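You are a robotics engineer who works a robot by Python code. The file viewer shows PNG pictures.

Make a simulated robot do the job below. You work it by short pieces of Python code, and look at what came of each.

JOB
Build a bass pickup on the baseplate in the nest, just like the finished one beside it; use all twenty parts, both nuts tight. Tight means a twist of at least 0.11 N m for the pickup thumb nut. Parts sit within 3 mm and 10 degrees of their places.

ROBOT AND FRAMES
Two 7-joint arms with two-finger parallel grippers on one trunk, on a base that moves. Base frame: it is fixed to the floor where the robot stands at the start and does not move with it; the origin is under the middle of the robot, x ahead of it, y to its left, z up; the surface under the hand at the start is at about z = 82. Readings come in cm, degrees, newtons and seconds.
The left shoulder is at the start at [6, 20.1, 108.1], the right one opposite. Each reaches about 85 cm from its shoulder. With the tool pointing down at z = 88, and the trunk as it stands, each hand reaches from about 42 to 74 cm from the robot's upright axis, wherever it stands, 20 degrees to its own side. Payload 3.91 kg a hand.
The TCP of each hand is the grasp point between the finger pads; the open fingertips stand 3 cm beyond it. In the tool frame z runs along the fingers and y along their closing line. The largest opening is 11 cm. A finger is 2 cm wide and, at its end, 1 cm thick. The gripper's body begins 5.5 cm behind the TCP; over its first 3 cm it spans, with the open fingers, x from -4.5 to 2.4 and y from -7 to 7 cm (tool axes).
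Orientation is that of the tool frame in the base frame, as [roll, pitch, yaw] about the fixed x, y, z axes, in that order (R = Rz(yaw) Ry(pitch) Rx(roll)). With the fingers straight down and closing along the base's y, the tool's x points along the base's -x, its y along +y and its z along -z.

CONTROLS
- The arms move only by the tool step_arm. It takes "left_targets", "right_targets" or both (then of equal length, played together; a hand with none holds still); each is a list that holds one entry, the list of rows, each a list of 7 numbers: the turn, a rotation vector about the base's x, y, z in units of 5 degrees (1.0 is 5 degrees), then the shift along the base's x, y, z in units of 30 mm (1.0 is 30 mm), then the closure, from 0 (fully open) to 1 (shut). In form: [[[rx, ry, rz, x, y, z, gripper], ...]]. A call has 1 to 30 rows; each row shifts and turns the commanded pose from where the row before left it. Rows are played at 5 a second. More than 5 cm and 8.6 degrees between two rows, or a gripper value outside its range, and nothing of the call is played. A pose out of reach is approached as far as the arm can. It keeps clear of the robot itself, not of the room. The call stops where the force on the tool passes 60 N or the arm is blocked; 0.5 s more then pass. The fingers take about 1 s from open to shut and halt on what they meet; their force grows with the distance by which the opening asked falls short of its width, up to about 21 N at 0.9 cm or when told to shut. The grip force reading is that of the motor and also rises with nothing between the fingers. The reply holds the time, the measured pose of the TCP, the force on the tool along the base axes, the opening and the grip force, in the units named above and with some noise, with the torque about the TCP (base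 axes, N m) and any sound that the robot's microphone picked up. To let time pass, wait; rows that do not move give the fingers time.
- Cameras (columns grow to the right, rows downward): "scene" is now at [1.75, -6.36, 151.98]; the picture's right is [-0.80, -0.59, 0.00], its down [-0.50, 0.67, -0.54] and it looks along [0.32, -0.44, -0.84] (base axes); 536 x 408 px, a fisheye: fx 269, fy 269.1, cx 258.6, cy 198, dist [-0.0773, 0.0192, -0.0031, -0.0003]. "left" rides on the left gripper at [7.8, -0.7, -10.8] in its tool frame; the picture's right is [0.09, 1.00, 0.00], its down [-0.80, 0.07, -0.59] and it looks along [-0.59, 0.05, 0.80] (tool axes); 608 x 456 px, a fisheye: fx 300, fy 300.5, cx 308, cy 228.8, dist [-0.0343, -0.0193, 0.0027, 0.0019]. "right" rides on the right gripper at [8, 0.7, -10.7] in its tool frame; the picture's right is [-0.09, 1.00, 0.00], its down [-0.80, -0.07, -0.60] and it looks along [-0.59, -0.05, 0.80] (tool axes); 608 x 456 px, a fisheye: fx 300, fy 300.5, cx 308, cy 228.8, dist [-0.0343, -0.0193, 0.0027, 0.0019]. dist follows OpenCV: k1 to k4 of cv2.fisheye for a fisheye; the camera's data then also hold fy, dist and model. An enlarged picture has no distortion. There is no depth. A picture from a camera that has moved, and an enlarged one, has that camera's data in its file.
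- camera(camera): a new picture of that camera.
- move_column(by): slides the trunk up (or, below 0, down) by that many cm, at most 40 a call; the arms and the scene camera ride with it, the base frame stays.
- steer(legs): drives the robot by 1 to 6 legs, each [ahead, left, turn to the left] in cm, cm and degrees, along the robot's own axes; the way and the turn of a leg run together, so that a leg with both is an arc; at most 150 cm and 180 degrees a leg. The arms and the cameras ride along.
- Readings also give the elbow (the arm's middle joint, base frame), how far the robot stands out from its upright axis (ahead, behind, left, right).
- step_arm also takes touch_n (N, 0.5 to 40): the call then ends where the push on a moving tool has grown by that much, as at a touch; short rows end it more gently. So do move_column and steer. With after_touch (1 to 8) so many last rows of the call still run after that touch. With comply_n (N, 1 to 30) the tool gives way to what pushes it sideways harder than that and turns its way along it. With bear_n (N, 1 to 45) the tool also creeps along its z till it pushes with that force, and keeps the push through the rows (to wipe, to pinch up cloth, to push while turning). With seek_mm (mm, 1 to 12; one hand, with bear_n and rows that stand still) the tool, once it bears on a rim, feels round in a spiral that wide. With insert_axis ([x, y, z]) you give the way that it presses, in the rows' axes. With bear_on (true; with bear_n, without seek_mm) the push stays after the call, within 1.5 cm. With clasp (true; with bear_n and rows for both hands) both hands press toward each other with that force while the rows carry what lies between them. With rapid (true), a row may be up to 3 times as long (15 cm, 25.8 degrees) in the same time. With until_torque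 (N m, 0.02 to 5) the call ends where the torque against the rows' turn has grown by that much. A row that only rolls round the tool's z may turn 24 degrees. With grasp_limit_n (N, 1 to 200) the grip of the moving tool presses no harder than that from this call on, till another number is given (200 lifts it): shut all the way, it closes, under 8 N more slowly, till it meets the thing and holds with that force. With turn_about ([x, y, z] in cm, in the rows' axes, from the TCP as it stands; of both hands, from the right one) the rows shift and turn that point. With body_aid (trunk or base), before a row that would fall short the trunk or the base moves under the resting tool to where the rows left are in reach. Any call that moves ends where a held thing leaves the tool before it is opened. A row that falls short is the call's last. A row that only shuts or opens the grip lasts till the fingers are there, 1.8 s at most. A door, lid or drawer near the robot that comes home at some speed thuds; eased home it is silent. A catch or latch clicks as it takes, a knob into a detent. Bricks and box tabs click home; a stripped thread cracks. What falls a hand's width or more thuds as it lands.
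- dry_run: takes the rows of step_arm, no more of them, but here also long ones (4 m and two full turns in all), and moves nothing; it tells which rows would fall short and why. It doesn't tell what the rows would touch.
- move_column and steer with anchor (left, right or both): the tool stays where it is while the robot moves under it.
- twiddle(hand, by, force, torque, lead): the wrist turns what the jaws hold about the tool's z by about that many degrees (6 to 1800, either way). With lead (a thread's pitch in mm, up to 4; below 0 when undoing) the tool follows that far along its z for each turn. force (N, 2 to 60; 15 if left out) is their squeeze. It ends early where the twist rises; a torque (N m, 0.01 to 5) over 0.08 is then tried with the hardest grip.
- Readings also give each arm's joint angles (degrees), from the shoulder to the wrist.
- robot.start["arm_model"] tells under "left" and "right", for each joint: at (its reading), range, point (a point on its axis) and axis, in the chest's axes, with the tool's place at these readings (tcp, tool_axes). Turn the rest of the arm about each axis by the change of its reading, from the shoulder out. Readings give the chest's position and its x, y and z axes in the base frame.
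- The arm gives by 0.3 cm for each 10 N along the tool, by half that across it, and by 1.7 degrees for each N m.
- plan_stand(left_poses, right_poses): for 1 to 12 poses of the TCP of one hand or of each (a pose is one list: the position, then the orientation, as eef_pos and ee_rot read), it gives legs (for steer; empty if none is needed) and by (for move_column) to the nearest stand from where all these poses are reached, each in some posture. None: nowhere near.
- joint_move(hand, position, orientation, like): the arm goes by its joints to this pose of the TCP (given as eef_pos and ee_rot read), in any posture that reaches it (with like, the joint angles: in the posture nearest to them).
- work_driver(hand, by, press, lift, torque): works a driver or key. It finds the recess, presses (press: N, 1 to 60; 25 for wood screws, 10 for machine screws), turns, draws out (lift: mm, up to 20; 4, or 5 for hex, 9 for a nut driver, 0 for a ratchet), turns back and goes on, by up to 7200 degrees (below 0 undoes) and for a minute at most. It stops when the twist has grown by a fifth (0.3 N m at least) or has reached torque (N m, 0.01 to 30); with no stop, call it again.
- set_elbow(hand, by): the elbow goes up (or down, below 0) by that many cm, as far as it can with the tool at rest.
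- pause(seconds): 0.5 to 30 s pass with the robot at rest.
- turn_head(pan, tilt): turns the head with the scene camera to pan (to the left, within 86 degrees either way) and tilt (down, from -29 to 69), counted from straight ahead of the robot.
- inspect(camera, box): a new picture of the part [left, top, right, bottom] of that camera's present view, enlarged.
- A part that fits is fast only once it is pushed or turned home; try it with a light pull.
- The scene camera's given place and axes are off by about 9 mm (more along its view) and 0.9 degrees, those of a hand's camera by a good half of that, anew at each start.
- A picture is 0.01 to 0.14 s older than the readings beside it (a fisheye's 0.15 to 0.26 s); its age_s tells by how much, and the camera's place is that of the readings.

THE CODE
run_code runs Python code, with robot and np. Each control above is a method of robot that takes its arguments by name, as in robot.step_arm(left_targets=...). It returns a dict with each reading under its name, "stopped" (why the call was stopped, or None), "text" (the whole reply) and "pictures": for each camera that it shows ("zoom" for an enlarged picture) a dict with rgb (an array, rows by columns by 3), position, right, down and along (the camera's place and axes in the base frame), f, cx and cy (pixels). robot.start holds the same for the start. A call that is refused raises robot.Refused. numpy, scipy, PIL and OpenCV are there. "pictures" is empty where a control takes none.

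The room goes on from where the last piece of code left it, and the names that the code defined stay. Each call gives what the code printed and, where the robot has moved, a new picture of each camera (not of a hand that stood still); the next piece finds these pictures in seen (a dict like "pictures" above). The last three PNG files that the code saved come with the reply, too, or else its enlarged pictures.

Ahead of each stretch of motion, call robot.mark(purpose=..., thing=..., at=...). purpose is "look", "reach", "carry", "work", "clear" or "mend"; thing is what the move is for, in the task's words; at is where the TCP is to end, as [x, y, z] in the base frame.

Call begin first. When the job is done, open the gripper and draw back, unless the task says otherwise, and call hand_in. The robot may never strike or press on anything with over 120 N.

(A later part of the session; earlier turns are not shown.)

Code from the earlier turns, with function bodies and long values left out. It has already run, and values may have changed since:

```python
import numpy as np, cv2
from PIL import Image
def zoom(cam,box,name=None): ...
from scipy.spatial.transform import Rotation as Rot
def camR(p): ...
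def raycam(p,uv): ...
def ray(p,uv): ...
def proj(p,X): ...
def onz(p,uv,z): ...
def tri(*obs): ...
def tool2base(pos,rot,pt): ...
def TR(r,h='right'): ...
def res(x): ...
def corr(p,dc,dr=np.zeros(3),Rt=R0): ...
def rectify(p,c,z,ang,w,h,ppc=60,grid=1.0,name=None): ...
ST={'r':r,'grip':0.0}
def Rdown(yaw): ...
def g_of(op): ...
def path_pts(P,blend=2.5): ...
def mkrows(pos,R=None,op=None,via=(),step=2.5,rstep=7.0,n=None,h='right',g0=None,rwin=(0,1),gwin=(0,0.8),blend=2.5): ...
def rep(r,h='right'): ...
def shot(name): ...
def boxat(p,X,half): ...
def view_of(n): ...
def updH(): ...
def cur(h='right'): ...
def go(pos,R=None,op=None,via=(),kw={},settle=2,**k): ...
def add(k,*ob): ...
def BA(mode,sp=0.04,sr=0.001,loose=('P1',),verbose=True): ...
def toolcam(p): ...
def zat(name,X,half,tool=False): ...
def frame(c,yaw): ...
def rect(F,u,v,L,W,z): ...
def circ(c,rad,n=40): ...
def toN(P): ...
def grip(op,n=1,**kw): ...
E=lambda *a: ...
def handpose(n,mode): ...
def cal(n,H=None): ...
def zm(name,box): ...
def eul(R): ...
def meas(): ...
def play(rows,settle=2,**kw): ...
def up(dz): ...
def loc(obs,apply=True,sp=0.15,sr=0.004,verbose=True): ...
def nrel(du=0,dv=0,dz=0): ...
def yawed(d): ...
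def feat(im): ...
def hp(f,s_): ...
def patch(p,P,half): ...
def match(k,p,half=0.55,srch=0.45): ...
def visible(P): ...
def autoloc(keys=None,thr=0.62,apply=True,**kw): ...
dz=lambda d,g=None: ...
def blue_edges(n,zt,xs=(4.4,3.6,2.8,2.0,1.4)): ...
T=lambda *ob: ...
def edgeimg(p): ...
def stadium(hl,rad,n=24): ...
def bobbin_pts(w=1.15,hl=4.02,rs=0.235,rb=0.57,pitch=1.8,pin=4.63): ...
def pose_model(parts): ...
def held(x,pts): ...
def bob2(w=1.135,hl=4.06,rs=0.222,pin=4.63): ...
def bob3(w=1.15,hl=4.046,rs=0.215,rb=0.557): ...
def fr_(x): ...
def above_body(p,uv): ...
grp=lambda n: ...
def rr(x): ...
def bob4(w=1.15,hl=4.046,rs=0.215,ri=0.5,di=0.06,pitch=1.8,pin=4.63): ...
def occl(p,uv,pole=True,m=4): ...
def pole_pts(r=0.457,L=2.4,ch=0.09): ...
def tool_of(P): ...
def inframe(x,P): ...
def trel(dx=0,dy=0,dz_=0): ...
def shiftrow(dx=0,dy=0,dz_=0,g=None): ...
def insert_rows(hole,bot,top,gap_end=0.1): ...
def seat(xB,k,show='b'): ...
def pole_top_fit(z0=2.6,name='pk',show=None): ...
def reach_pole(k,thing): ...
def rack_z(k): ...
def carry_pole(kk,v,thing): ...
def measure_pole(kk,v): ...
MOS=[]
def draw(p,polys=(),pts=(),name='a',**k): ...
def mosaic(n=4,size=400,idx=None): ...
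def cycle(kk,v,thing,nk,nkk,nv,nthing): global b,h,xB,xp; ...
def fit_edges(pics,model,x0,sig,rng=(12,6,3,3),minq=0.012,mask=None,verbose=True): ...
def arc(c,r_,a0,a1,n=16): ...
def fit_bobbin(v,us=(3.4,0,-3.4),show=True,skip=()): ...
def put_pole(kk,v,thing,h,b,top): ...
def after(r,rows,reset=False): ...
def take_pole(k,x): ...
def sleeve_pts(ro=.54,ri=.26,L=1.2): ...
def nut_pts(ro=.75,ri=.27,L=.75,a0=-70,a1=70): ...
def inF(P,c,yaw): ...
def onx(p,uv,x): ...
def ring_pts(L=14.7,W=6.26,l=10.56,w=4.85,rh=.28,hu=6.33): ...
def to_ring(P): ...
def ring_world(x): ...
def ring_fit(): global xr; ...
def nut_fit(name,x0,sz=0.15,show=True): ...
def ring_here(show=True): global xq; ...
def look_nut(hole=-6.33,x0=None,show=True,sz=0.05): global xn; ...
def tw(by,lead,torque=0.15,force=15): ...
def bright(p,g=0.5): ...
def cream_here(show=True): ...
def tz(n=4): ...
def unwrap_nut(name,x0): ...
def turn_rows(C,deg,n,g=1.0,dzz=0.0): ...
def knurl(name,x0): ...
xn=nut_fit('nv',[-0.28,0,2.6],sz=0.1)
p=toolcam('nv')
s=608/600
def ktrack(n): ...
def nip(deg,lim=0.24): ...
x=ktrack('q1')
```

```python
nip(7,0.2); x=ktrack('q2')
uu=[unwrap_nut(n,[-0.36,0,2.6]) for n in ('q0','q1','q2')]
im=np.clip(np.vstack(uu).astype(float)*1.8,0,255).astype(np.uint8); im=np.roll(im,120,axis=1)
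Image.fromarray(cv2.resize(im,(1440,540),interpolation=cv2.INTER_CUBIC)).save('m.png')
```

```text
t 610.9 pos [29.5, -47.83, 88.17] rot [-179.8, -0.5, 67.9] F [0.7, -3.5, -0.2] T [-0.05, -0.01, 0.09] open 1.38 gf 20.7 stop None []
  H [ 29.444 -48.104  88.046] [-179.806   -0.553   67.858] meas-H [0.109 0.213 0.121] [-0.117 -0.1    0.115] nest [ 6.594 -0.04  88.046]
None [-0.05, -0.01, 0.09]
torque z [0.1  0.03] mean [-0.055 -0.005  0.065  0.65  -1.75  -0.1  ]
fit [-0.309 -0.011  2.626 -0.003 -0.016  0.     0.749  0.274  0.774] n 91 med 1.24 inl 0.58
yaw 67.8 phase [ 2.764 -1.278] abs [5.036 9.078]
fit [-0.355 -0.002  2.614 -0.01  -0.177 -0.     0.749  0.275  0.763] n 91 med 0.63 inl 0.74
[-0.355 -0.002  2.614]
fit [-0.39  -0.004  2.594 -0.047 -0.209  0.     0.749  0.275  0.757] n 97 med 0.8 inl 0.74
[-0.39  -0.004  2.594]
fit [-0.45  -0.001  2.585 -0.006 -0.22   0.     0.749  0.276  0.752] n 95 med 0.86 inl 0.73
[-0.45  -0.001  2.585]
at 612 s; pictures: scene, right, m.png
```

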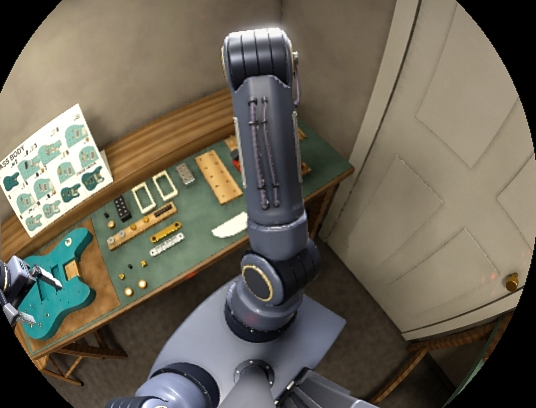

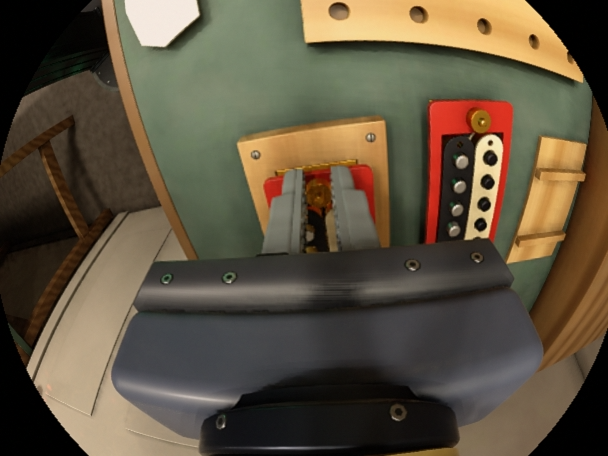

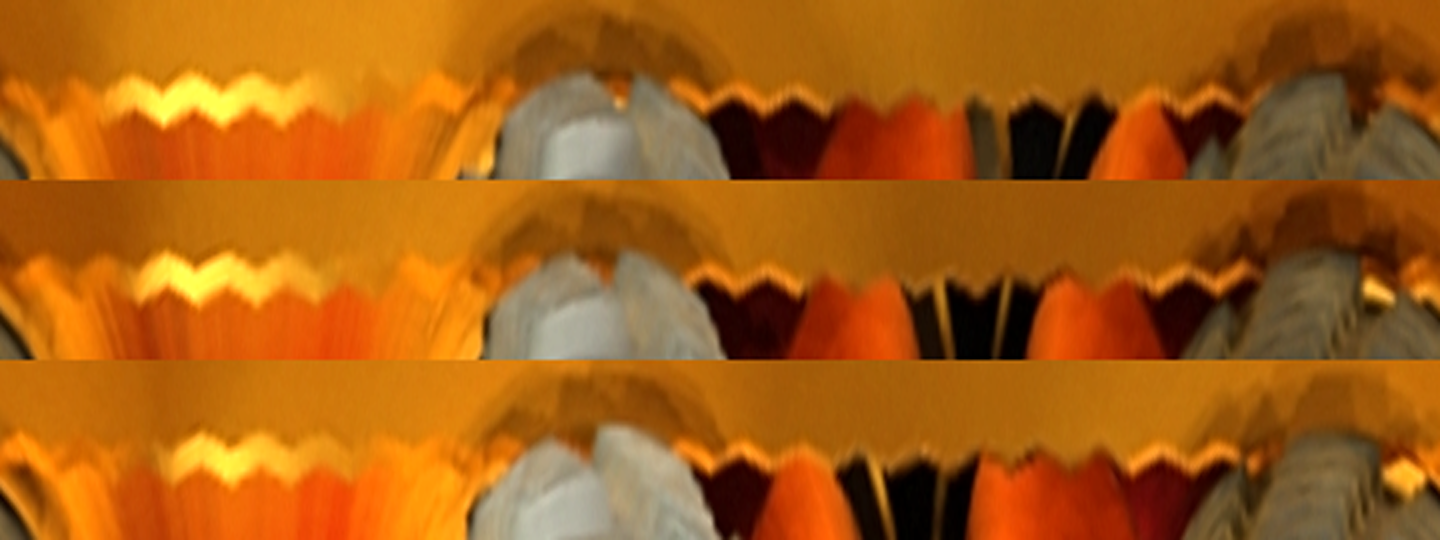

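```python
x=nut_fit('q2',[-0.43,0,2.6],sz=0.02,show=False)
t,R=ST['H']; C2=t+R.apply([x[0],0,0])*[1,1,0]; print(C2)
robot.mark(purpose='work',thing='second thumb nut',at=[float(v) for v in ST['H'][0]])
grip(2.0,settle=0)
Rn=yawed(11); tgt=C2-Rn.apply([-0.28,0,0])*[1,1,0]
go(tgt,Rn,n=4,settle=2)
zat('q3',[-0.28,0,2.7],24,tool=True); x=nut_fit('q3',[-0.28,0,2.6],sz=0.03,show=False)
```

```text
fit [-0.458 -0.002  2.6   -0.005 -0.207  0.     0.749  0.276  0.754] n 95 med 0.79 inl 0.74
[ 29.271 -48.529  88.046]
t 612.3 pos [29.5, -47.84, 88.24] rot [-179.8, -0.5, 67.8] F [0.14, -1.69, -1.12] T [-0.03, 0.01, -0.03] open 1.97 gf 0.1 stop None []
  H [ 29.444 -48.104  88.046] [-179.806   -0.553   67.858] meas-H [0.043 0.21  0.092] [-0.101 -0.062 -0.012] nest [ 6.594 -0.04  88.046]
t 613.7 pos [29.44, -47.9, 88.02] rot [-179.6, -0.5, 78.9] F [-0.14, 0.43, 0.41] T [-0.01, 0.0, 0.0] open 1.97 gf 0.1 stop None []
  H [ 29.326 -48.254  88.046] [-179.806   -0.553   78.858] meas-H [0.092 0.314 0.102] [-0.066  0.169  0.047] nest [ 6.415 -0.106 88.046]
fit [-0.274  0.051  2.597 -0.062 -0.139 -0.     0.749  0.275  0.767] n 96 med 0.89 inl 0.68
at 614 s; pictures: scene, right, 1177_zoom.png
```

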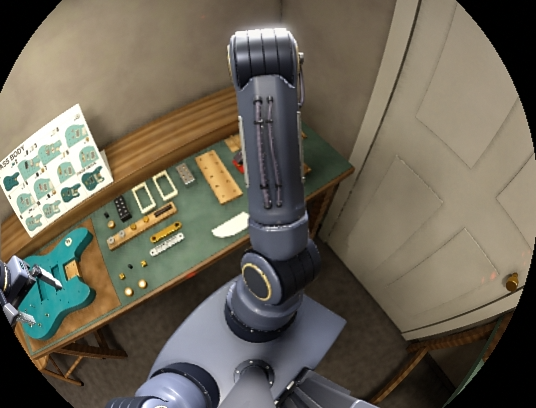

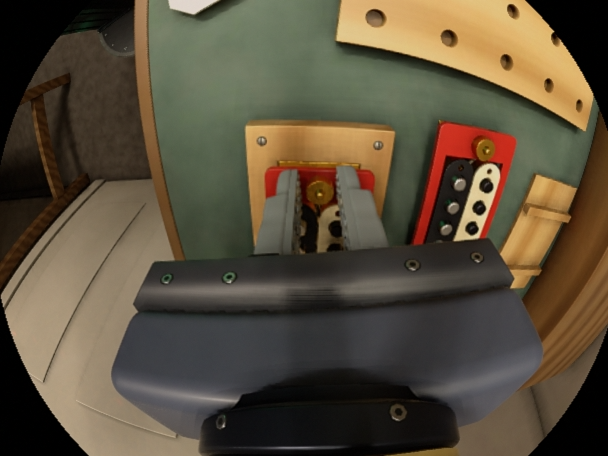

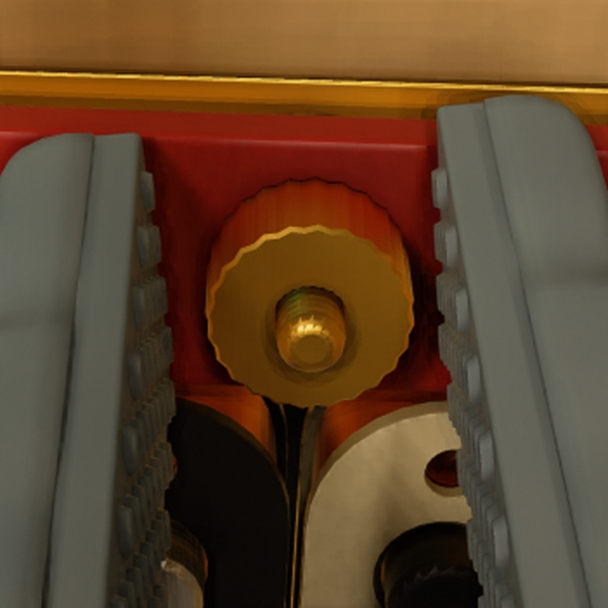

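```python
def ktrack(n):
    zat(n,[-0.28,0,2.7],24,tool=True); x=nut_fit(n,[-0.3,0,2.6],sz=0.03,show=False)
    y=ST['r']['right_ee_rot'][2]; ph=knurl(n,x[:3]); print('yaw',y,'phase',ph,'abs',(y-ph)%15); return x
grip(0,settle=1); b=tz(4); x=ktrack('q4')
nip(9,0.2); x=ktrack('q5')
uu=[unwrap_nut(n,x[:3]) for n in ('q4','q5')]
im=np.clip(np.vstack(uu).astype(float)*1.8,0,255).astype(np.uint8); im=np.roll(im,120,axis=1)
Image.fromarray(cv2.resize(im,(1440,360),interpolation=cv2.INTER_CUBIC)).save('m.png')
```

```text
t 614.7 pos [29.41, -47.92, 88.05] rot [-179.6, -0.5, 78.9] F [-0.55, -0.1, 0.86] T [-0.02, 0.02, -0.02] open 1.39 gf 21.2 stop None []
  H [ 29.326 -48.254  88.046] [-179.806   -0.553   78.858] meas-H [0.063 0.294 0.134] [-0.071  0.185  0.039] nest [ 6.415 -0.106 88.046]
torque z [0.   0.04 0.01 0.  ] mean [-0.035 -0.022  0.013 -1.375 -1.625  2.3  ]
fit [-0.279  0.009  2.612 -0.027 -0.132  0.     0.749  0.275  0.763] n 97 med 1.11 inl 0.62
yaw 78.9 phase [ 6.444 -6.557] abs [12.456 10.457]
t 618.0 pos [29.48, -47.93, 88.04] rot [179.8, -0.7, 70.0] F [2.5, 0.6, 2.6] T [-0.02, -0.03, 0.1] open 1.37 gf 21.2 stop None []
  H [ 29.368 -48.266  88.046] [-179.806   -0.553   69.858] meas-H [0.133 0.313 0.056] [-0.059 -0.355  0.095] nest [ 6.416 -0.062 88.046]
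None [-0.02, -0.03, 0.1]
torque z [0.04 0.08] mean [ 0.01 -0.04  0.06  2.65  0.25  2.5 ]
fit [-0.288 -0.     2.613  0.001 -0.141 -0.     0.749  0.276  0.743] n 94 med 0.86 inl 0.71
yaw 69.8 phase [0.437 0.161] abs [9.363 9.639]
fit [-0.344  0.003  2.732 -0.005 -0.168  0.     0.749  0.276  0.765] n 97 med 1.1 inl 0.61
[-0.344  0.003  2.732]
fit [-0.366  0.002  2.749  0.054 -0.081 -0.     0.749  0.276  0.759] n 94 med 1.03 inl 0.64
[-0.366  0.002  2.749]
at 619 s; pictures: scene, right, m.png
```

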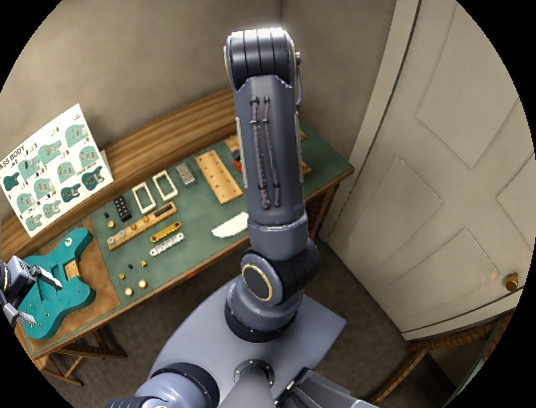

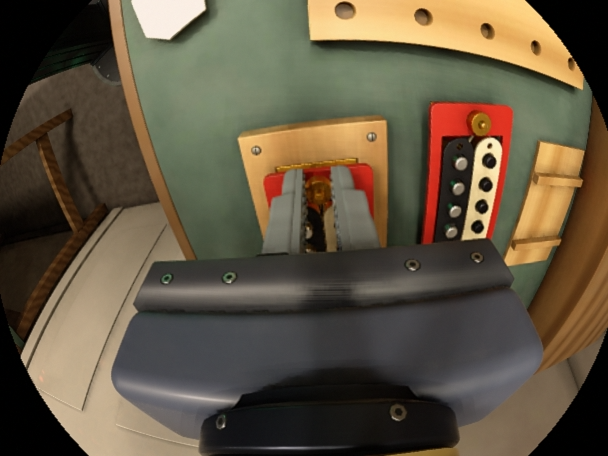

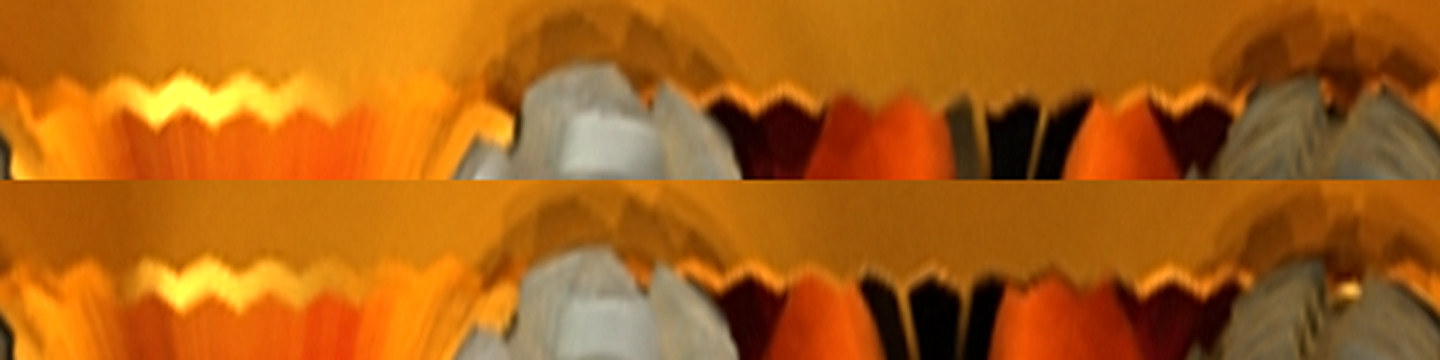

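```python
def nip(deg,lim=0.24,dzz=0.0):
    t,R=ST['H']; C=t+R.apply([x[0],0,0])*[1,1,0]
    base=turn_rows(C,-deg,1,dzz=dzz)[0]; w=np.array([1,1.2,1.2,1.2,1,0.7,0.4,0.2]); w/=w.sum()
    rows=[[float(v*k) for v in base[:6]]+[1.0] for k in w]
    r=robot.step_arm(right_targets=[rows],until_torque=lim); after(r,rows); print(r['stopped'], r['right_ft_torque']); tz(2)
nip(8,0.18,dzz=0.06); x=ktrack('q6')
MOS.clear(); zat('nw',[-0.3,0,3.0],36,tool=True); draw(toolcam('nw'),[]); mosaic(1,600)
```

```text
t 620.4 pos [29.49, -47.95, 88.04] rot [180.0, -0.8, 62.2] F [0.2, -0.6, 0.4] T [0.0, -0.03, 0.13] open 1.37 gf 21.2 stop None []
  H [ 29.404 -48.283  88.106] [-179.806   -0.553   61.858] meas-H [0.111 0.274 0.011] [ 0.044 -0.256  0.265] nest [ 6.412 -0.022 88.106]
None [0.0, -0.03, 0.13]
torque z [0.06 0.11] mean [-0.015 -0.005  0.085 -0.4   -0.35  -0.65 ]
fit [-0.288  0.002  2.614  0.044 -0.125  0.     0.749  0.275  0.751] n 94 med 0.86 inl 0.73
yaw 61.9 phase [-3.771 -4.589] abs [5.671 6.489]
at 621 s; pictures: scene, right, m.png
```

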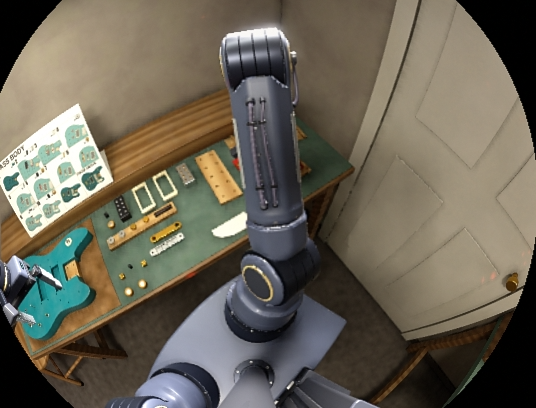

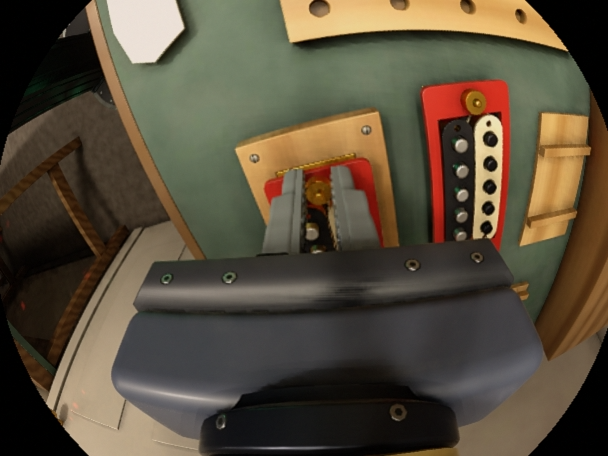

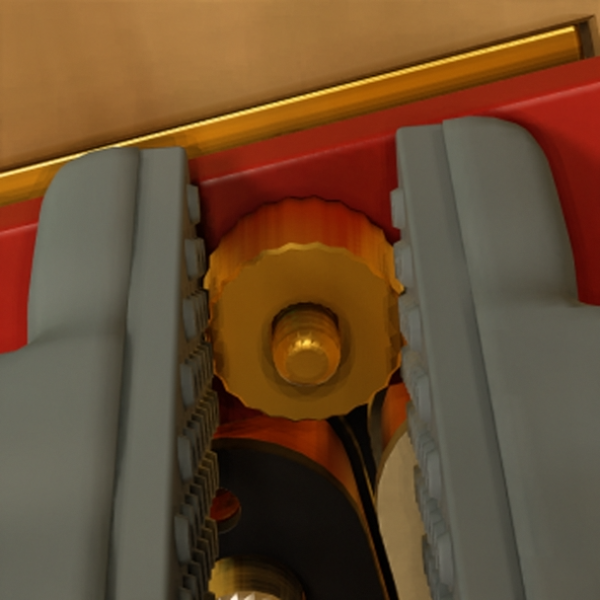

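```python
robot.mark(purpose='work',thing='second thumb nut',at=[float(v) for v in up(0.2)])
g=g_of(1.95)
play([dz(0,g),dz(0.1,g),dz(0.1,g)],settle=2)
zat('q7',[-0.28,0,2.9],24,tool=True); x=nut_fit('q7',[-0.3,0,2.82],sz=0.1,show=False)
print(x[:3]); x=nut_fit('q7',[-0.3,0,2.82],sz=0.02,show=False)
```

```text
t 622.7 pos [29.55, -48.09, 88.34] rot [-179.9, -0.7, 61.9] F [0.43, 0.21, -0.39] T [0.02, 0.0, -0.01] open 2.0 gf 0.0 stop None []
  H [ 29.404 -48.283  88.306] [-179.806   -0.553   61.858] meas-H [0.161 0.206 0.052] [ 0.007 -0.123  0.051] nest [ 6.412 -0.022 88.306]
fit [-0.316 -0.071  2.843 -0.013 -0.057 -0.     0.749  0.275  0.77 ] n 96 med 0.83 inl 0.74
[-0.316 -0.071  2.843]
fit [-0.305 -0.071  2.823 -0.021 -0.039 -0.     0.749  0.275  0.769] n 95 med 0.79 inl 0.72
at 623 s; pictures: scene, right, 1201_zoom.png
```

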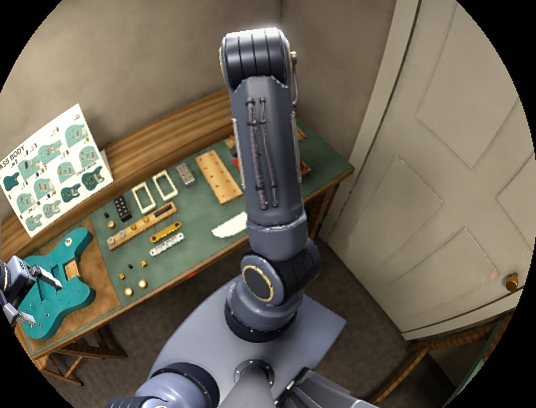

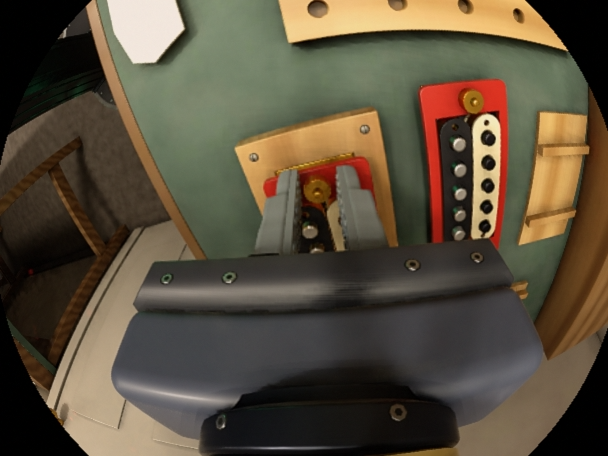

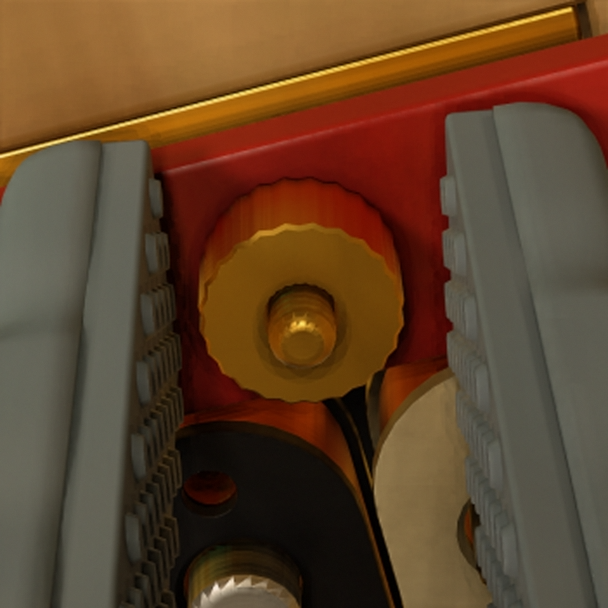

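```python
def ktrack(n,z=2.82):
    zat(n,[-0.28,0,z+0.1],24,tool=True); x=nut_fit(n,[-0.3,0,z],sz=0.03,show=False)
    y=ST['r']['right_ee_rot'][2]; ph=knurl(n,x[:3]); print('yaw',y,'phase',ph,'abs',(y-ph)%15); return x
play([shiftrow(0,-0.04,0,1.0)],settle=3); b=tz(4); x=ktrack('q8')
nip(8,0.18); x=ktrack('q9')
```

```text
t 624.1 pos [29.56, -48.06, 88.37] rot [-179.9, -0.7, 61.9] F [-0.07, 0.09, 0.16] T [0.0, 0.01, -0.01] open 1.39 gf 21.1 stop None []
  H [ 29.369 -48.264  88.306] [-179.806   -0.553   61.858] meas-H [0.206 0.218 0.078] [ 0.026 -0.086  0.018] nest [ 6.419 -0.062 88.306]
torque z [-0.04 -0.03  0.    0.04] mean [ 0.     0.005 -0.008 -0.075 -0.275  0.225]
fit [-0.271  0.003  2.837 -0.035 -0.031 -0.     0.749  0.275  0.764] n 97 med 1.03 inl 0.72
yaw 61.9 phase [-3.328 -4.643] abs [5.228 6.543]
t 628.2 pos [29.57, -48.04, 88.37] rot [179.9, -0.7, 54.2] F [3.0, -1.5, 0.9] T [-0.01, -0.06, 0.12] open 1.4 gf 21.3 stop None []
  H [ 29.401 -48.284  88.306] [-179.806   -0.553   53.858] meas-H [0.166 0.172 0.056] [-0.112 -0.324  0.389] nest [ 6.41  -0.025 88.306]
None [-0.01, -0.06, 0.12]
torque z [0.12 0.13] mean [-0.055 -0.075  0.125  4.15  -1.5   -0.1  ]
fit [-0.295 -0.006  2.832 -0.014 -0.059  0.     0.749  0.275  0.762] n 94 med 0.62 inl 0.81
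yaw 54.2 phase [4.669 4.834] abs [4.531 4.366]
at 629 s; pictures: scene, right, 1209_zoom.png, 1214_zoom.png
```

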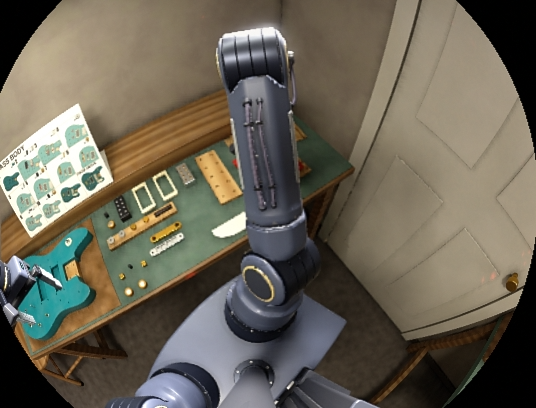

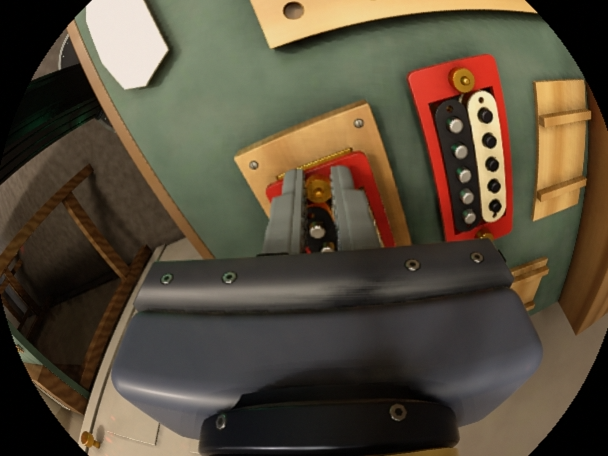

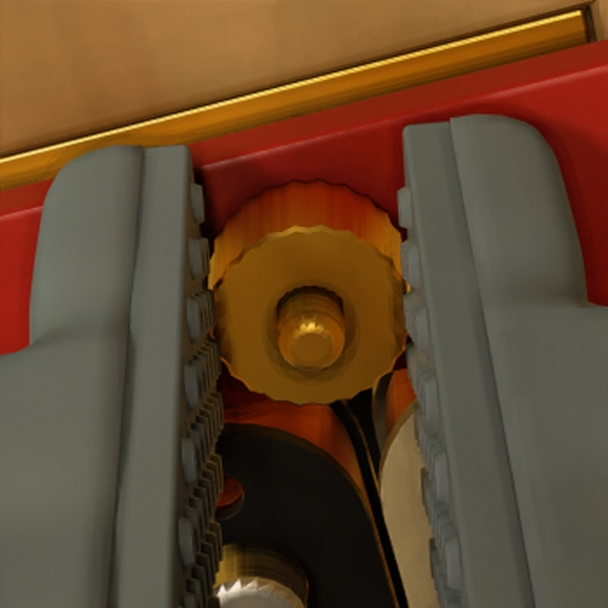

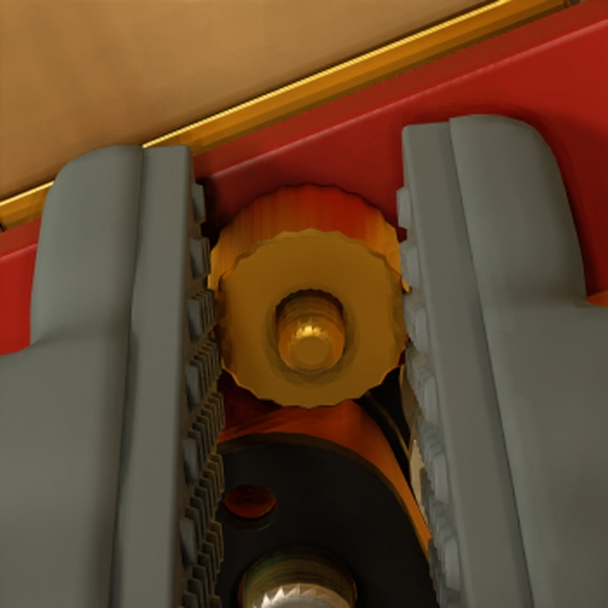

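```python
b=tz(8)
t,R=ST['H']; C=t+R.apply([x[0],0,0])*[1,1,0]
rows=turn_rows(C,-18,14); s_=shiftrow(0,0.04,0)
for k in (3,4): rows[0][k]+=s_[k]
r=robot.step_arm(right_targets=[rows],until_torque=round(max(0.04,0.16-b),3)); after(r,rows); print(r['stopped'],r['right_ft_torque']); tz(3)
x=ktrack('q10')
```

```text
torque z [0.06 0.06 0.09 0.03 0.06 0.04 0.03 0.03] mean [-0.023 -0.084  0.05   3.2   -1.037 -0.175]
t 635.1 pos [29.64, -47.93, 88.47] rot [-179.8, -0.5, 36.1] F [1.7, 0.2, 0.4] T [-0.02, -0.03, 0.11] open 1.4 gf 21.1 stop None []
  H [ 29.499 -48.373  88.306] [-179.806   -0.553   35.858] meas-H [0.066 0.32  0.183] [-0.089 -0.054  0.278] nest [ 6.356  0.095 88.306]
None [-0.02, -0.03, 0.11]
torque z [0.1  0.05 0.03] mean [ 0.    -0.053  0.06   1.533  0.867 -0.367]
fit [-0.257  0.     2.831  0.009 -0.057  0.     0.749  0.275  0.765] n 96 med 1.07 inl 0.75
yaw 36.0 phase [2.944 2.921] abs [3.056 3.079]
at 636 s; pictures: scene, right, 1229_zoom.png
```

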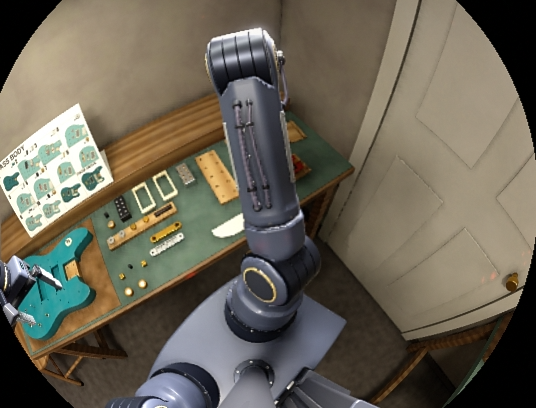

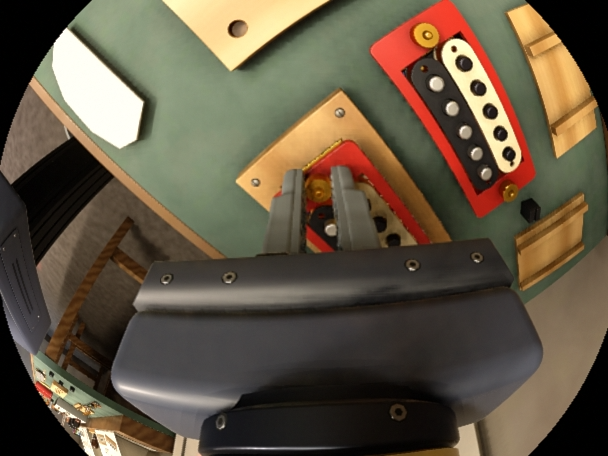

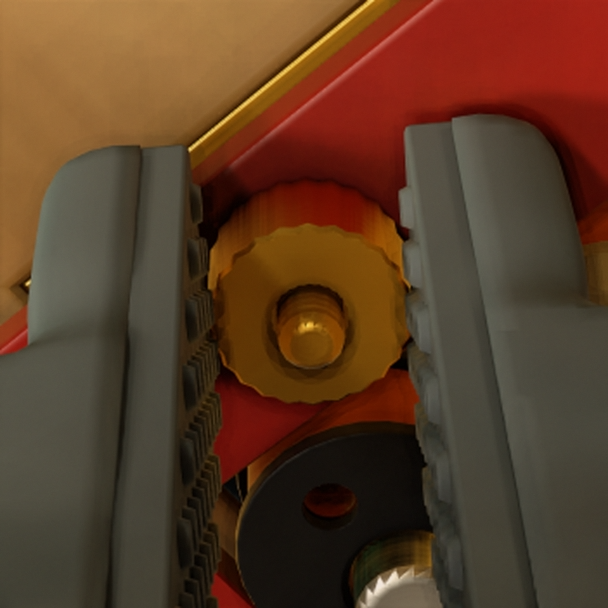

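```python
t,R=ST['H']; C2=t+R.apply([x[0],0,0])*[1,1,0]; print(C2)
Rn=Rot.from_euler('z',79.0-35.858,degrees=True)*R; tgt=C2-Rn.apply([-0.28,0,0])*[1,1,0]
robot.mark(purpose='work',thing='second thumb nut',at=[float(v) for v in tgt-[0,0,0.2]])
g=g_of(2.0); rows=[dz(0,g)]+mkrows(tgt,Rn,g0=g,n=8)
play(rows,settle=2)
zat('q11',[-0.28,0,2.9],24,tool=True); x=nut_fit('q11',[-0.28,0,2.83],sz=0.03,show=False)
```

```text
[ 29.291 -48.523  88.306]
t 639.0 pos [29.48, -47.86, 88.29] rot [-179.9, -0.3, 78.8] F [0.01, 0.04, -0.01] T [0.0, -0.01, 0.04] open 2.01 gf 0.1 stop None []
  H [ 29.344 -48.248  88.306] [-179.806   -0.553   79.   ] meas-H [0.137 0.249 0.075] [-0.194 -0.026 -0.175] nest [ 6.426 -0.09  88.306]
fit [-0.278 -0.121  2.839 -0.072 -0.087  0.     0.749  0.275  0.759] n 97 med 1.04 inl 0.65
at 639 s; pictures: scene, right, 1233_zoom.png
```

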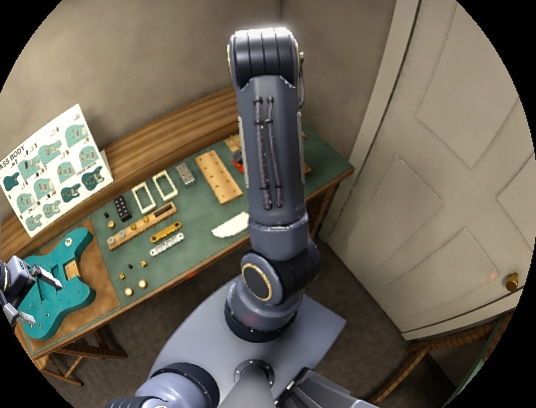

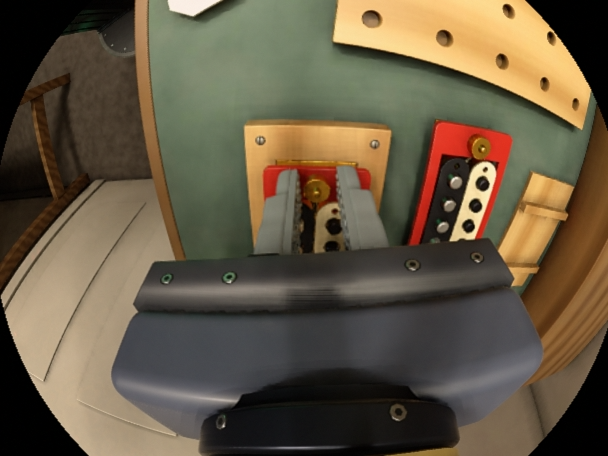

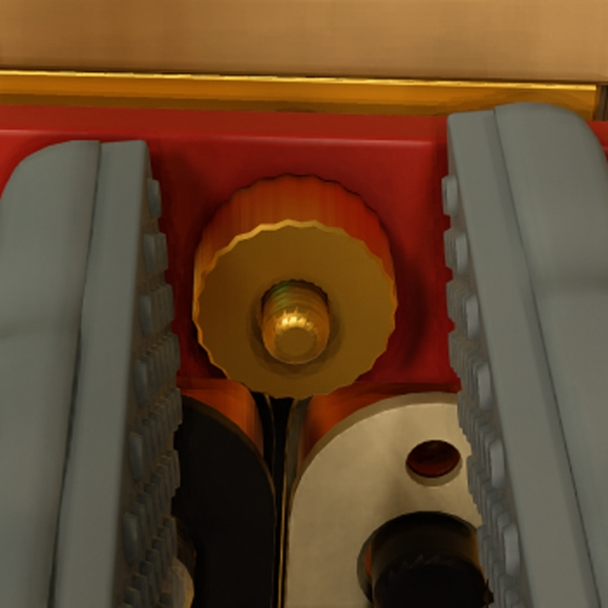

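```python
r=play([shiftrow(0,-0.05,-0.03),shiftrow(0,-0.04,-0.09),shiftrow(0,0,-0.08)],touch_n=3,settle=1)
if not r['stopped']:
    grip(0,settle=1); b=tz(4); x=ktrack('q12',2.63)
    nip(10,0.2); x=ktrack('q13',2.63)
MOS.clear(); zat('nw',[-0.3,0,3.0],36,tool=True); draw(toolcam('nw'),[]); mosaic(1,600)
```

```text
t 640.0 pos [29.48, -47.82, 88.1] rot [-179.9, -0.3, 78.8] F [-0.1, -1.1, 0.2] T [0.03, 0.01, 0.02] open 2.01 gf 0.0 stop None []
  H [ 29.256 -48.231  88.106] [-179.806   -0.553   79.   ] meas-H [0.168 0.334 0.049] [-0.249 -0.106 -0.23 ] nest [ 6.415 -0.18  88.106]
t 641.0 pos [29.5, -47.86, 88.12] rot [-179.9, -0.3, 78.8] F [1.12, -0.17, 0.21] T [0.04, -0.04, -0.01] open 1.39 gf 20.9 stop None []
  H [ 29.256 -48.231  88.106] [-179.806   -0.553   79.   ] meas-H [0.194 0.326 0.07 ] [-0.177 -0.078 -0.188] nest [ 6.415 -0.18  88.106]
torque z [0.03 0.01 0.01 0.03] mean [-0.02  -0.08   0.02   2.25  -0.35  -0.225]
fit [-0.295  0.012  2.647 -0.    -0.129 -0.     0.749  0.275  0.757] n 96 med 0.84 inl 0.72
yaw 78.8 phase [3.966 0.549] abs [14.834  3.251]
t 644.4 pos [29.45, -48.0, 88.26] rot [179.9, -0.5, 68.9] F [4.7, -0.6, 0.2] T [-0.03, -0.12, 0.07] open 1.38 gf 20.7 stop None []
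  H [ 29.305 -48.245  88.106] [-179.806   -0.553   69.   ] meas-H [0.15  0.265 0.135] [-0.184 -0.288 -0.103] nest [ 6.417 -0.128 88.106]
None [-0.03, -0.12, 0.07]
torque z [0.03 0.  ] mean [-0.02  -0.1    0.015  3.45  -0.95  -0.2  ]
fit [-0.294 -0.004  2.65   0.019 -0.141  0.     0.749  0.276  0.74 ] n 91 med 0.85 inl 0.75
yaw 68.8 phase [-1.467  5.683] abs [10.267  3.117]
at 645 s; pictures: scene, right, m.png
```

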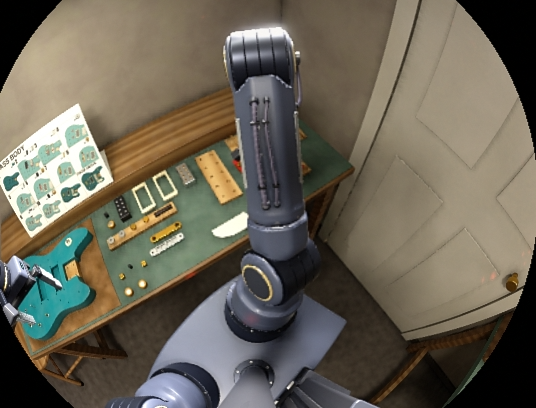

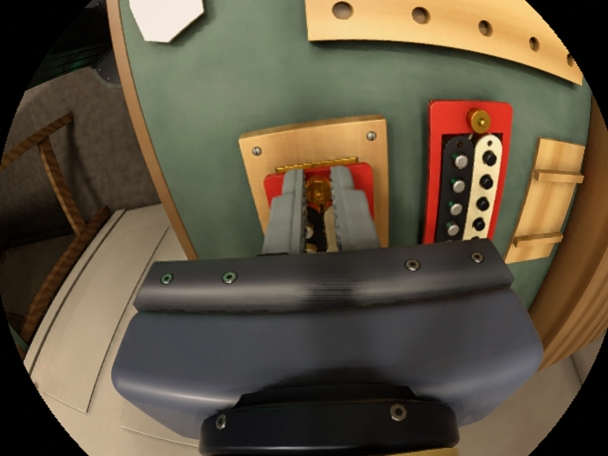

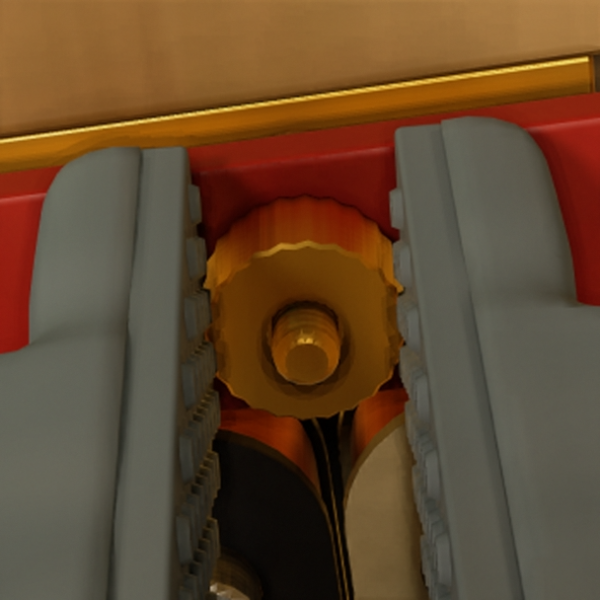

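```python
p=toolcam('q11'); xx=nut_fit('q11',[-0.28,-0.12,2.83],sz=0.03,show=False)
for zb in (xx[2]+0.45,xx[2]+0.55):
    for nm,P in (('black',[(183,390),(215,404),(245,428),(265,465),(274,510)]),('cream',[(455,393),(410,394),(365,404),(325,430),(298,470),(288,520)])):
        Q=np.array([onz(p,np.array(uv,float),zb) for uv in P])[:,:2]-xx[:2]
        from scipy.optimize import least_squares as _ls
        c=_ls(lambda c:np.linalg.norm(Q-c,axis=1)-1.15,[-2.2,-1 if nm=='black' else 1.2]); c=c.x
        out=[]
        for yaw in (52,58,62,80,86,88,90,92):
            a=np.radians(yaw-78.8); xr_=c[0]*np.cos(a)-c[1]*np.sin(a); out.append(round(-xr_-1.15,2))
        print(round(zb,2),nm,c,out)
```

```text
fit [-0.278 -0.121  2.838 -0.074 -0.093  0.     0.749  0.275  0.759] n 97 med 1.01 inl 0.67
3.29 black [-1.873 -1.458] [np.float64(1.18), np.float64(1.12), np.float64(1.06), np.float64(0.69), np.float64(0.53), np.float64(0.47), np.float64(0.4), np.float64(0.34)]
3.29 cream [-2.198  0.925] [np.float64(0.39), np.float64(0.58), np.float64(0.69), np.float64(1.07), np.float64(1.15), np.float64(1.17), np.float64(1.19), np.float64(1.2)]
3.39 black [-1.937 -1.463] [np.float64(1.24), np.float64(1.18), np.float64(1.13), np.float64(0.76), np.float64(0.59), np.float64(0.53), np.float64(0.47), np.float64(0.4)]
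3.39 cream [-2.261  0.923] [np.float64(0.45), np.float64(0.64), np.float64(0.75), np.float64(1.13), np.float64(1.21), np.float64(1.23), np.float64(1.25), np.float64(1.26)]
at 645 s; pictures: none, as the robot has not moved
```

```python
t,R=ST['H']; C2=t+R.apply([x[0],0.05,0])*[1,1,0]; print(C2)
Rm_=Rot.from_euler('z',6,degrees=True)*R; Rn=Rot.from_euler('z',19.2,degrees=True)*R
mid=C2-Rm_.apply([-0.58,0,0])*[1,1,0]; tgt=C2-Rn.apply([-0.6,0,0])*[1,1,0]
robot.mark(purpose='work',thing='second thumb nut',at=[float(v) for v in tgt])
g=g_of(2.0); rows=[dz(0,g)]+mkrows(tgt,Rn,g0=g,n=7,via=[mid],blend=0.1,rwin=(0.2,1))
r=play(rows,settle=2,touch_n=2.5)
zat('q14',[-0.6,0,2.8],26,tool=True); x=nut_fit('q14',[-0.6,0,2.65],sz=0.03,show=False)
```

```text
[ 29.246 -48.538  88.106]
t 647.8 pos [29.46, -47.54, 88.13] rot [-179.8, -0.6, 87.7] F [-0.07, -0.32, -0.57] T [-0.03, 0.0, 0.01] open 1.96 gf 0.1 stop None []
  H [ 29.265 -47.938  88.106] [-179.806   -0.553   88.2  ] meas-H [0.165 0.327 0.04 ] [ 0.075  0.018 -0.466] nest [ 6.696 -0.262 88.106]
fit [-0.631 -0.027  2.646  0.05  -0.16  -0.     0.749  0.275  0.762] n 93 med 0.8 inl 0.78
at 648 s; pictures: scene, right, 1253_zoom.png
```

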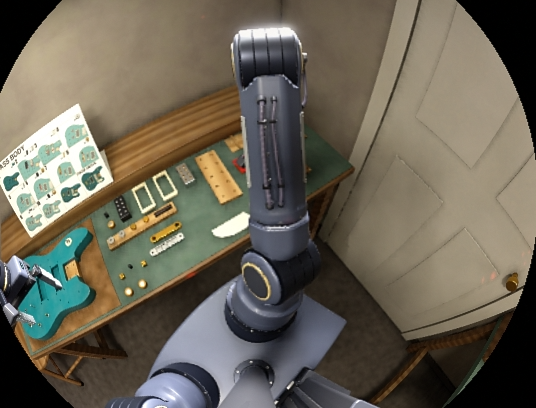

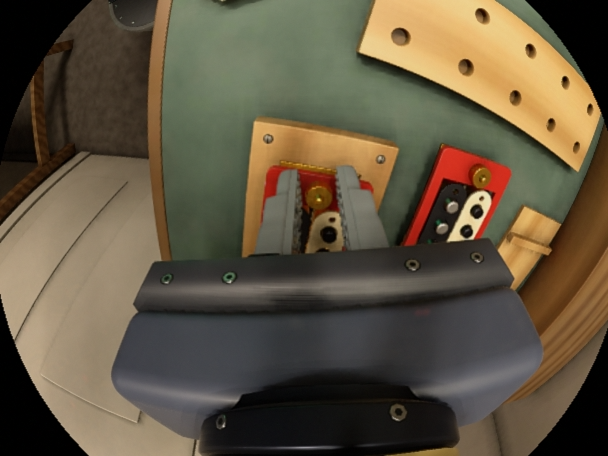

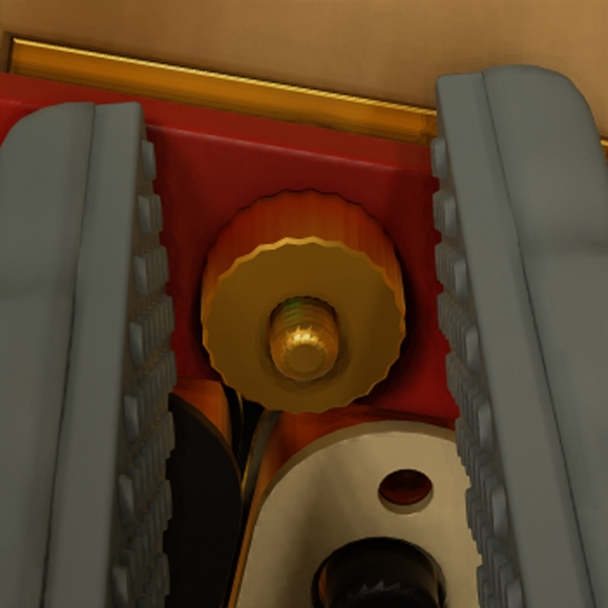

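```python
def ktrack(n,z=2.64,x0=-0.62):
    zat(n,[x0,0,z+0.1],24,tool=True); x=nut_fit(n,[x0,0,z],sz=0.03,show=False)
    y=ST['r']['right_ee_rot'][2]; ph=knurl(n,x[:3]); print('yaw',y,'phase',ph,'abs',(y-ph)%15); return x
grip(0,settle=1); b=tz(4); x=ktrack('q15')
nip(7,0.22); x=ktrack('q16')
uu=[unwrap_nut(n,x[:3]) for n in ('q15','q16')]
im=np.clip(np.vstack(uu).astype(float)*1.8,0,255).astype(np.uint8); im=np.roll(im,120,axis=1)
Image.fromarray(cv2.resize(im,(1440,360),interpolation=cv2.INTER_CUBIC)).save('m.png')
```

```text
t 648.8 pos [29.29, -47.69, 88.27] rot [179.8, -0.9, 88.2] F [0.43, -0.38, -0.24] T [-0.01, -0.02, 0.07] open 1.41 gf 21.0 stop None []
  H [ 29.265 -47.938  88.106] [-179.806   -0.553   88.2  ] meas-H [0.04  0.269 0.148] [ 0.282 -0.386  0.054] nest [ 6.696 -0.262 88.106]
torque z [0.04 0.1  0.02 0.06] mean [-0.015 -0.018  0.055  1.15  -0.55   0.15 ]
fit [-0.582 -0.001  2.648 -0.041 -0.194 -0.     0.749  0.275  0.754] n 91 med 0.8 inl 0.77
yaw 88.2 phase [-4.694 -4.395] abs [2.894 2.595]
t 651.7 pos [29.55, -47.51, 88.27] rot [-180.0, -0.5, 81.2] F [-1.1, -1.8, 0.4] T [-0.02, 0.06, 0.08] open 1.41 gf 21.2 stop None []
  H [ 29.336 -47.945  88.106] [-179.806   -0.553   81.2  ] meas-H [0.223 0.353 0.154] [-0.119 -0.192  0.06 ] nest [ 6.712 -0.193 88.106]
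None [-0.02, 0.06, 0.08]
torque z [0.07 0.07] mean [-0.03  -0.005  0.07  -0.6   -1.15  -0.7  ]
fit [-0.657 -0.001  2.65  -0.022 -0.132  0.     0.749  0.275  0.757] n 95 med 0.68 inl 0.77
yaw 81.2 phase [-0.311  3.951] abs [6.511 2.249]
fit [-0.609 -0.002  2.695 -0.044 -0.213 -0.     0.749  0.275  0.758] n 91 med 0.86 inl 0.77
[-0.609 -0.002  2.695]
fit [-0.687 -0.003  2.703 -0.01  -0.174  0.     0.749  0.275  0.761] n 94 med 0.62 inl 0.8
[-0.687 -0.003  2.703]
at 652 s; pictures: scene, right, m.png
```

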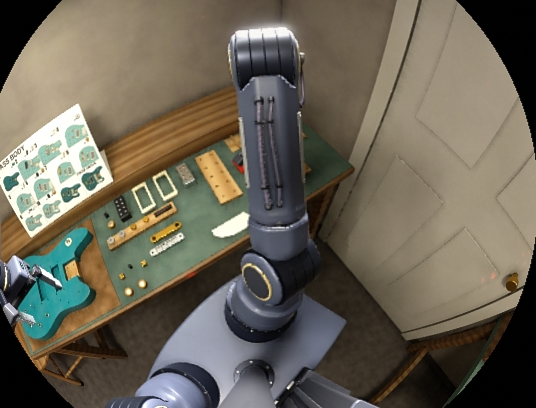

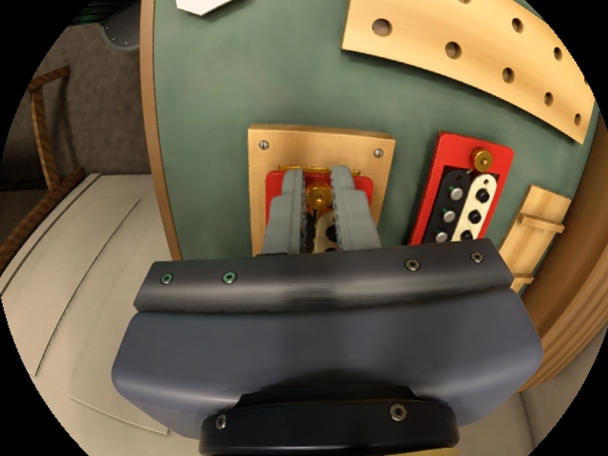

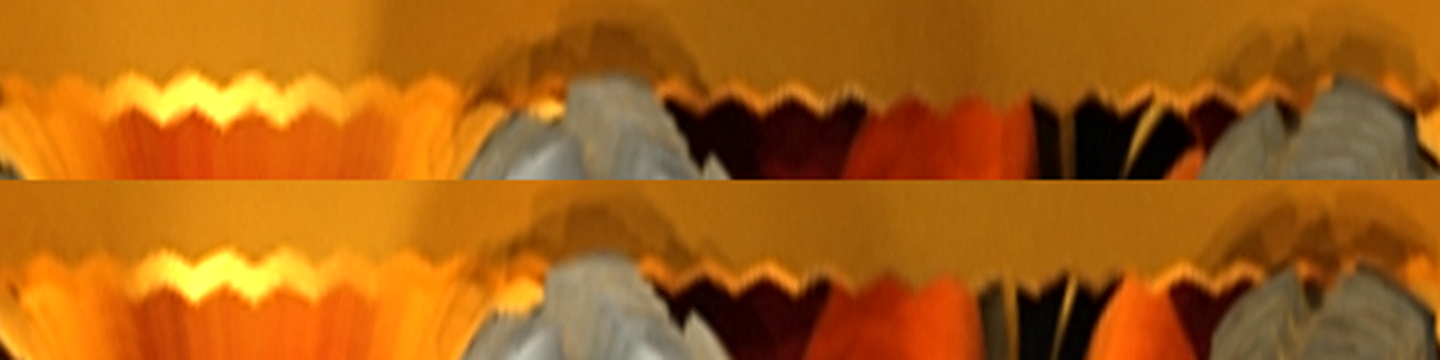

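```python
r=robot.pause(seconds=5); b=tz(12)
t,R=ST['H']; C=t+R.apply([-0.63,0,0])*[1,1,0]
rows=turn_rows(C,-27,10)
r=robot.step_arm(right_targets=[rows],until_torque=round(0.125-b,3)); after(r,rows); print(r['stopped'],r['right_ft_torque']); tz(4)
x=ktrack('q17')
```

```text
torque z [ 0.01  0.02  0.07  0.09  0.01  0.03  0.01  0.04  0.05  0.06 -0.01  0.03] mean [-0.028  0.011  0.034 -0.725 -1.15  -0.   ]
t 663.4 pos [29.58, -47.58, 88.3] rot [-179.8, -0.7, 62.8] F [0.4, -0.8, -0.7] T [0.02, -0.02, -0.04] open 1.39 gf 20.8 stop stopped in row 8 (right hand): the torque grew by the amount asked; the commanded pose is now the measured one []
  (pose taken from readings; command was [ 29.608 -48.057  88.106] )
  H [ 29.57  -47.735  88.148] [-179.852   -0.659   62.769] meas-H [0.07 0.11 0.12] [0. 0. 0.] nest [ 6.984 -0.036 88.148]
stopped in row 8 (right hand): the torque grew by the amount asked; the commanded pose is now the measured one [0.02, -0.02, -0.04]
torque z [-0.03 -0.06  0.    0.  ] mean [-0.022 -0.018 -0.022 -0.725 -1.15   0.375]
fit [-0.67  -0.002  2.661 -0.055 -0.105  0.     0.749  0.275  0.738] n 93 med 0.84 inl 0.73
yaw 62.9 phase [-0.327  0.534] abs [3.227 2.366]
at 665 s; pictures: scene, right, 1287_zoom.png
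```

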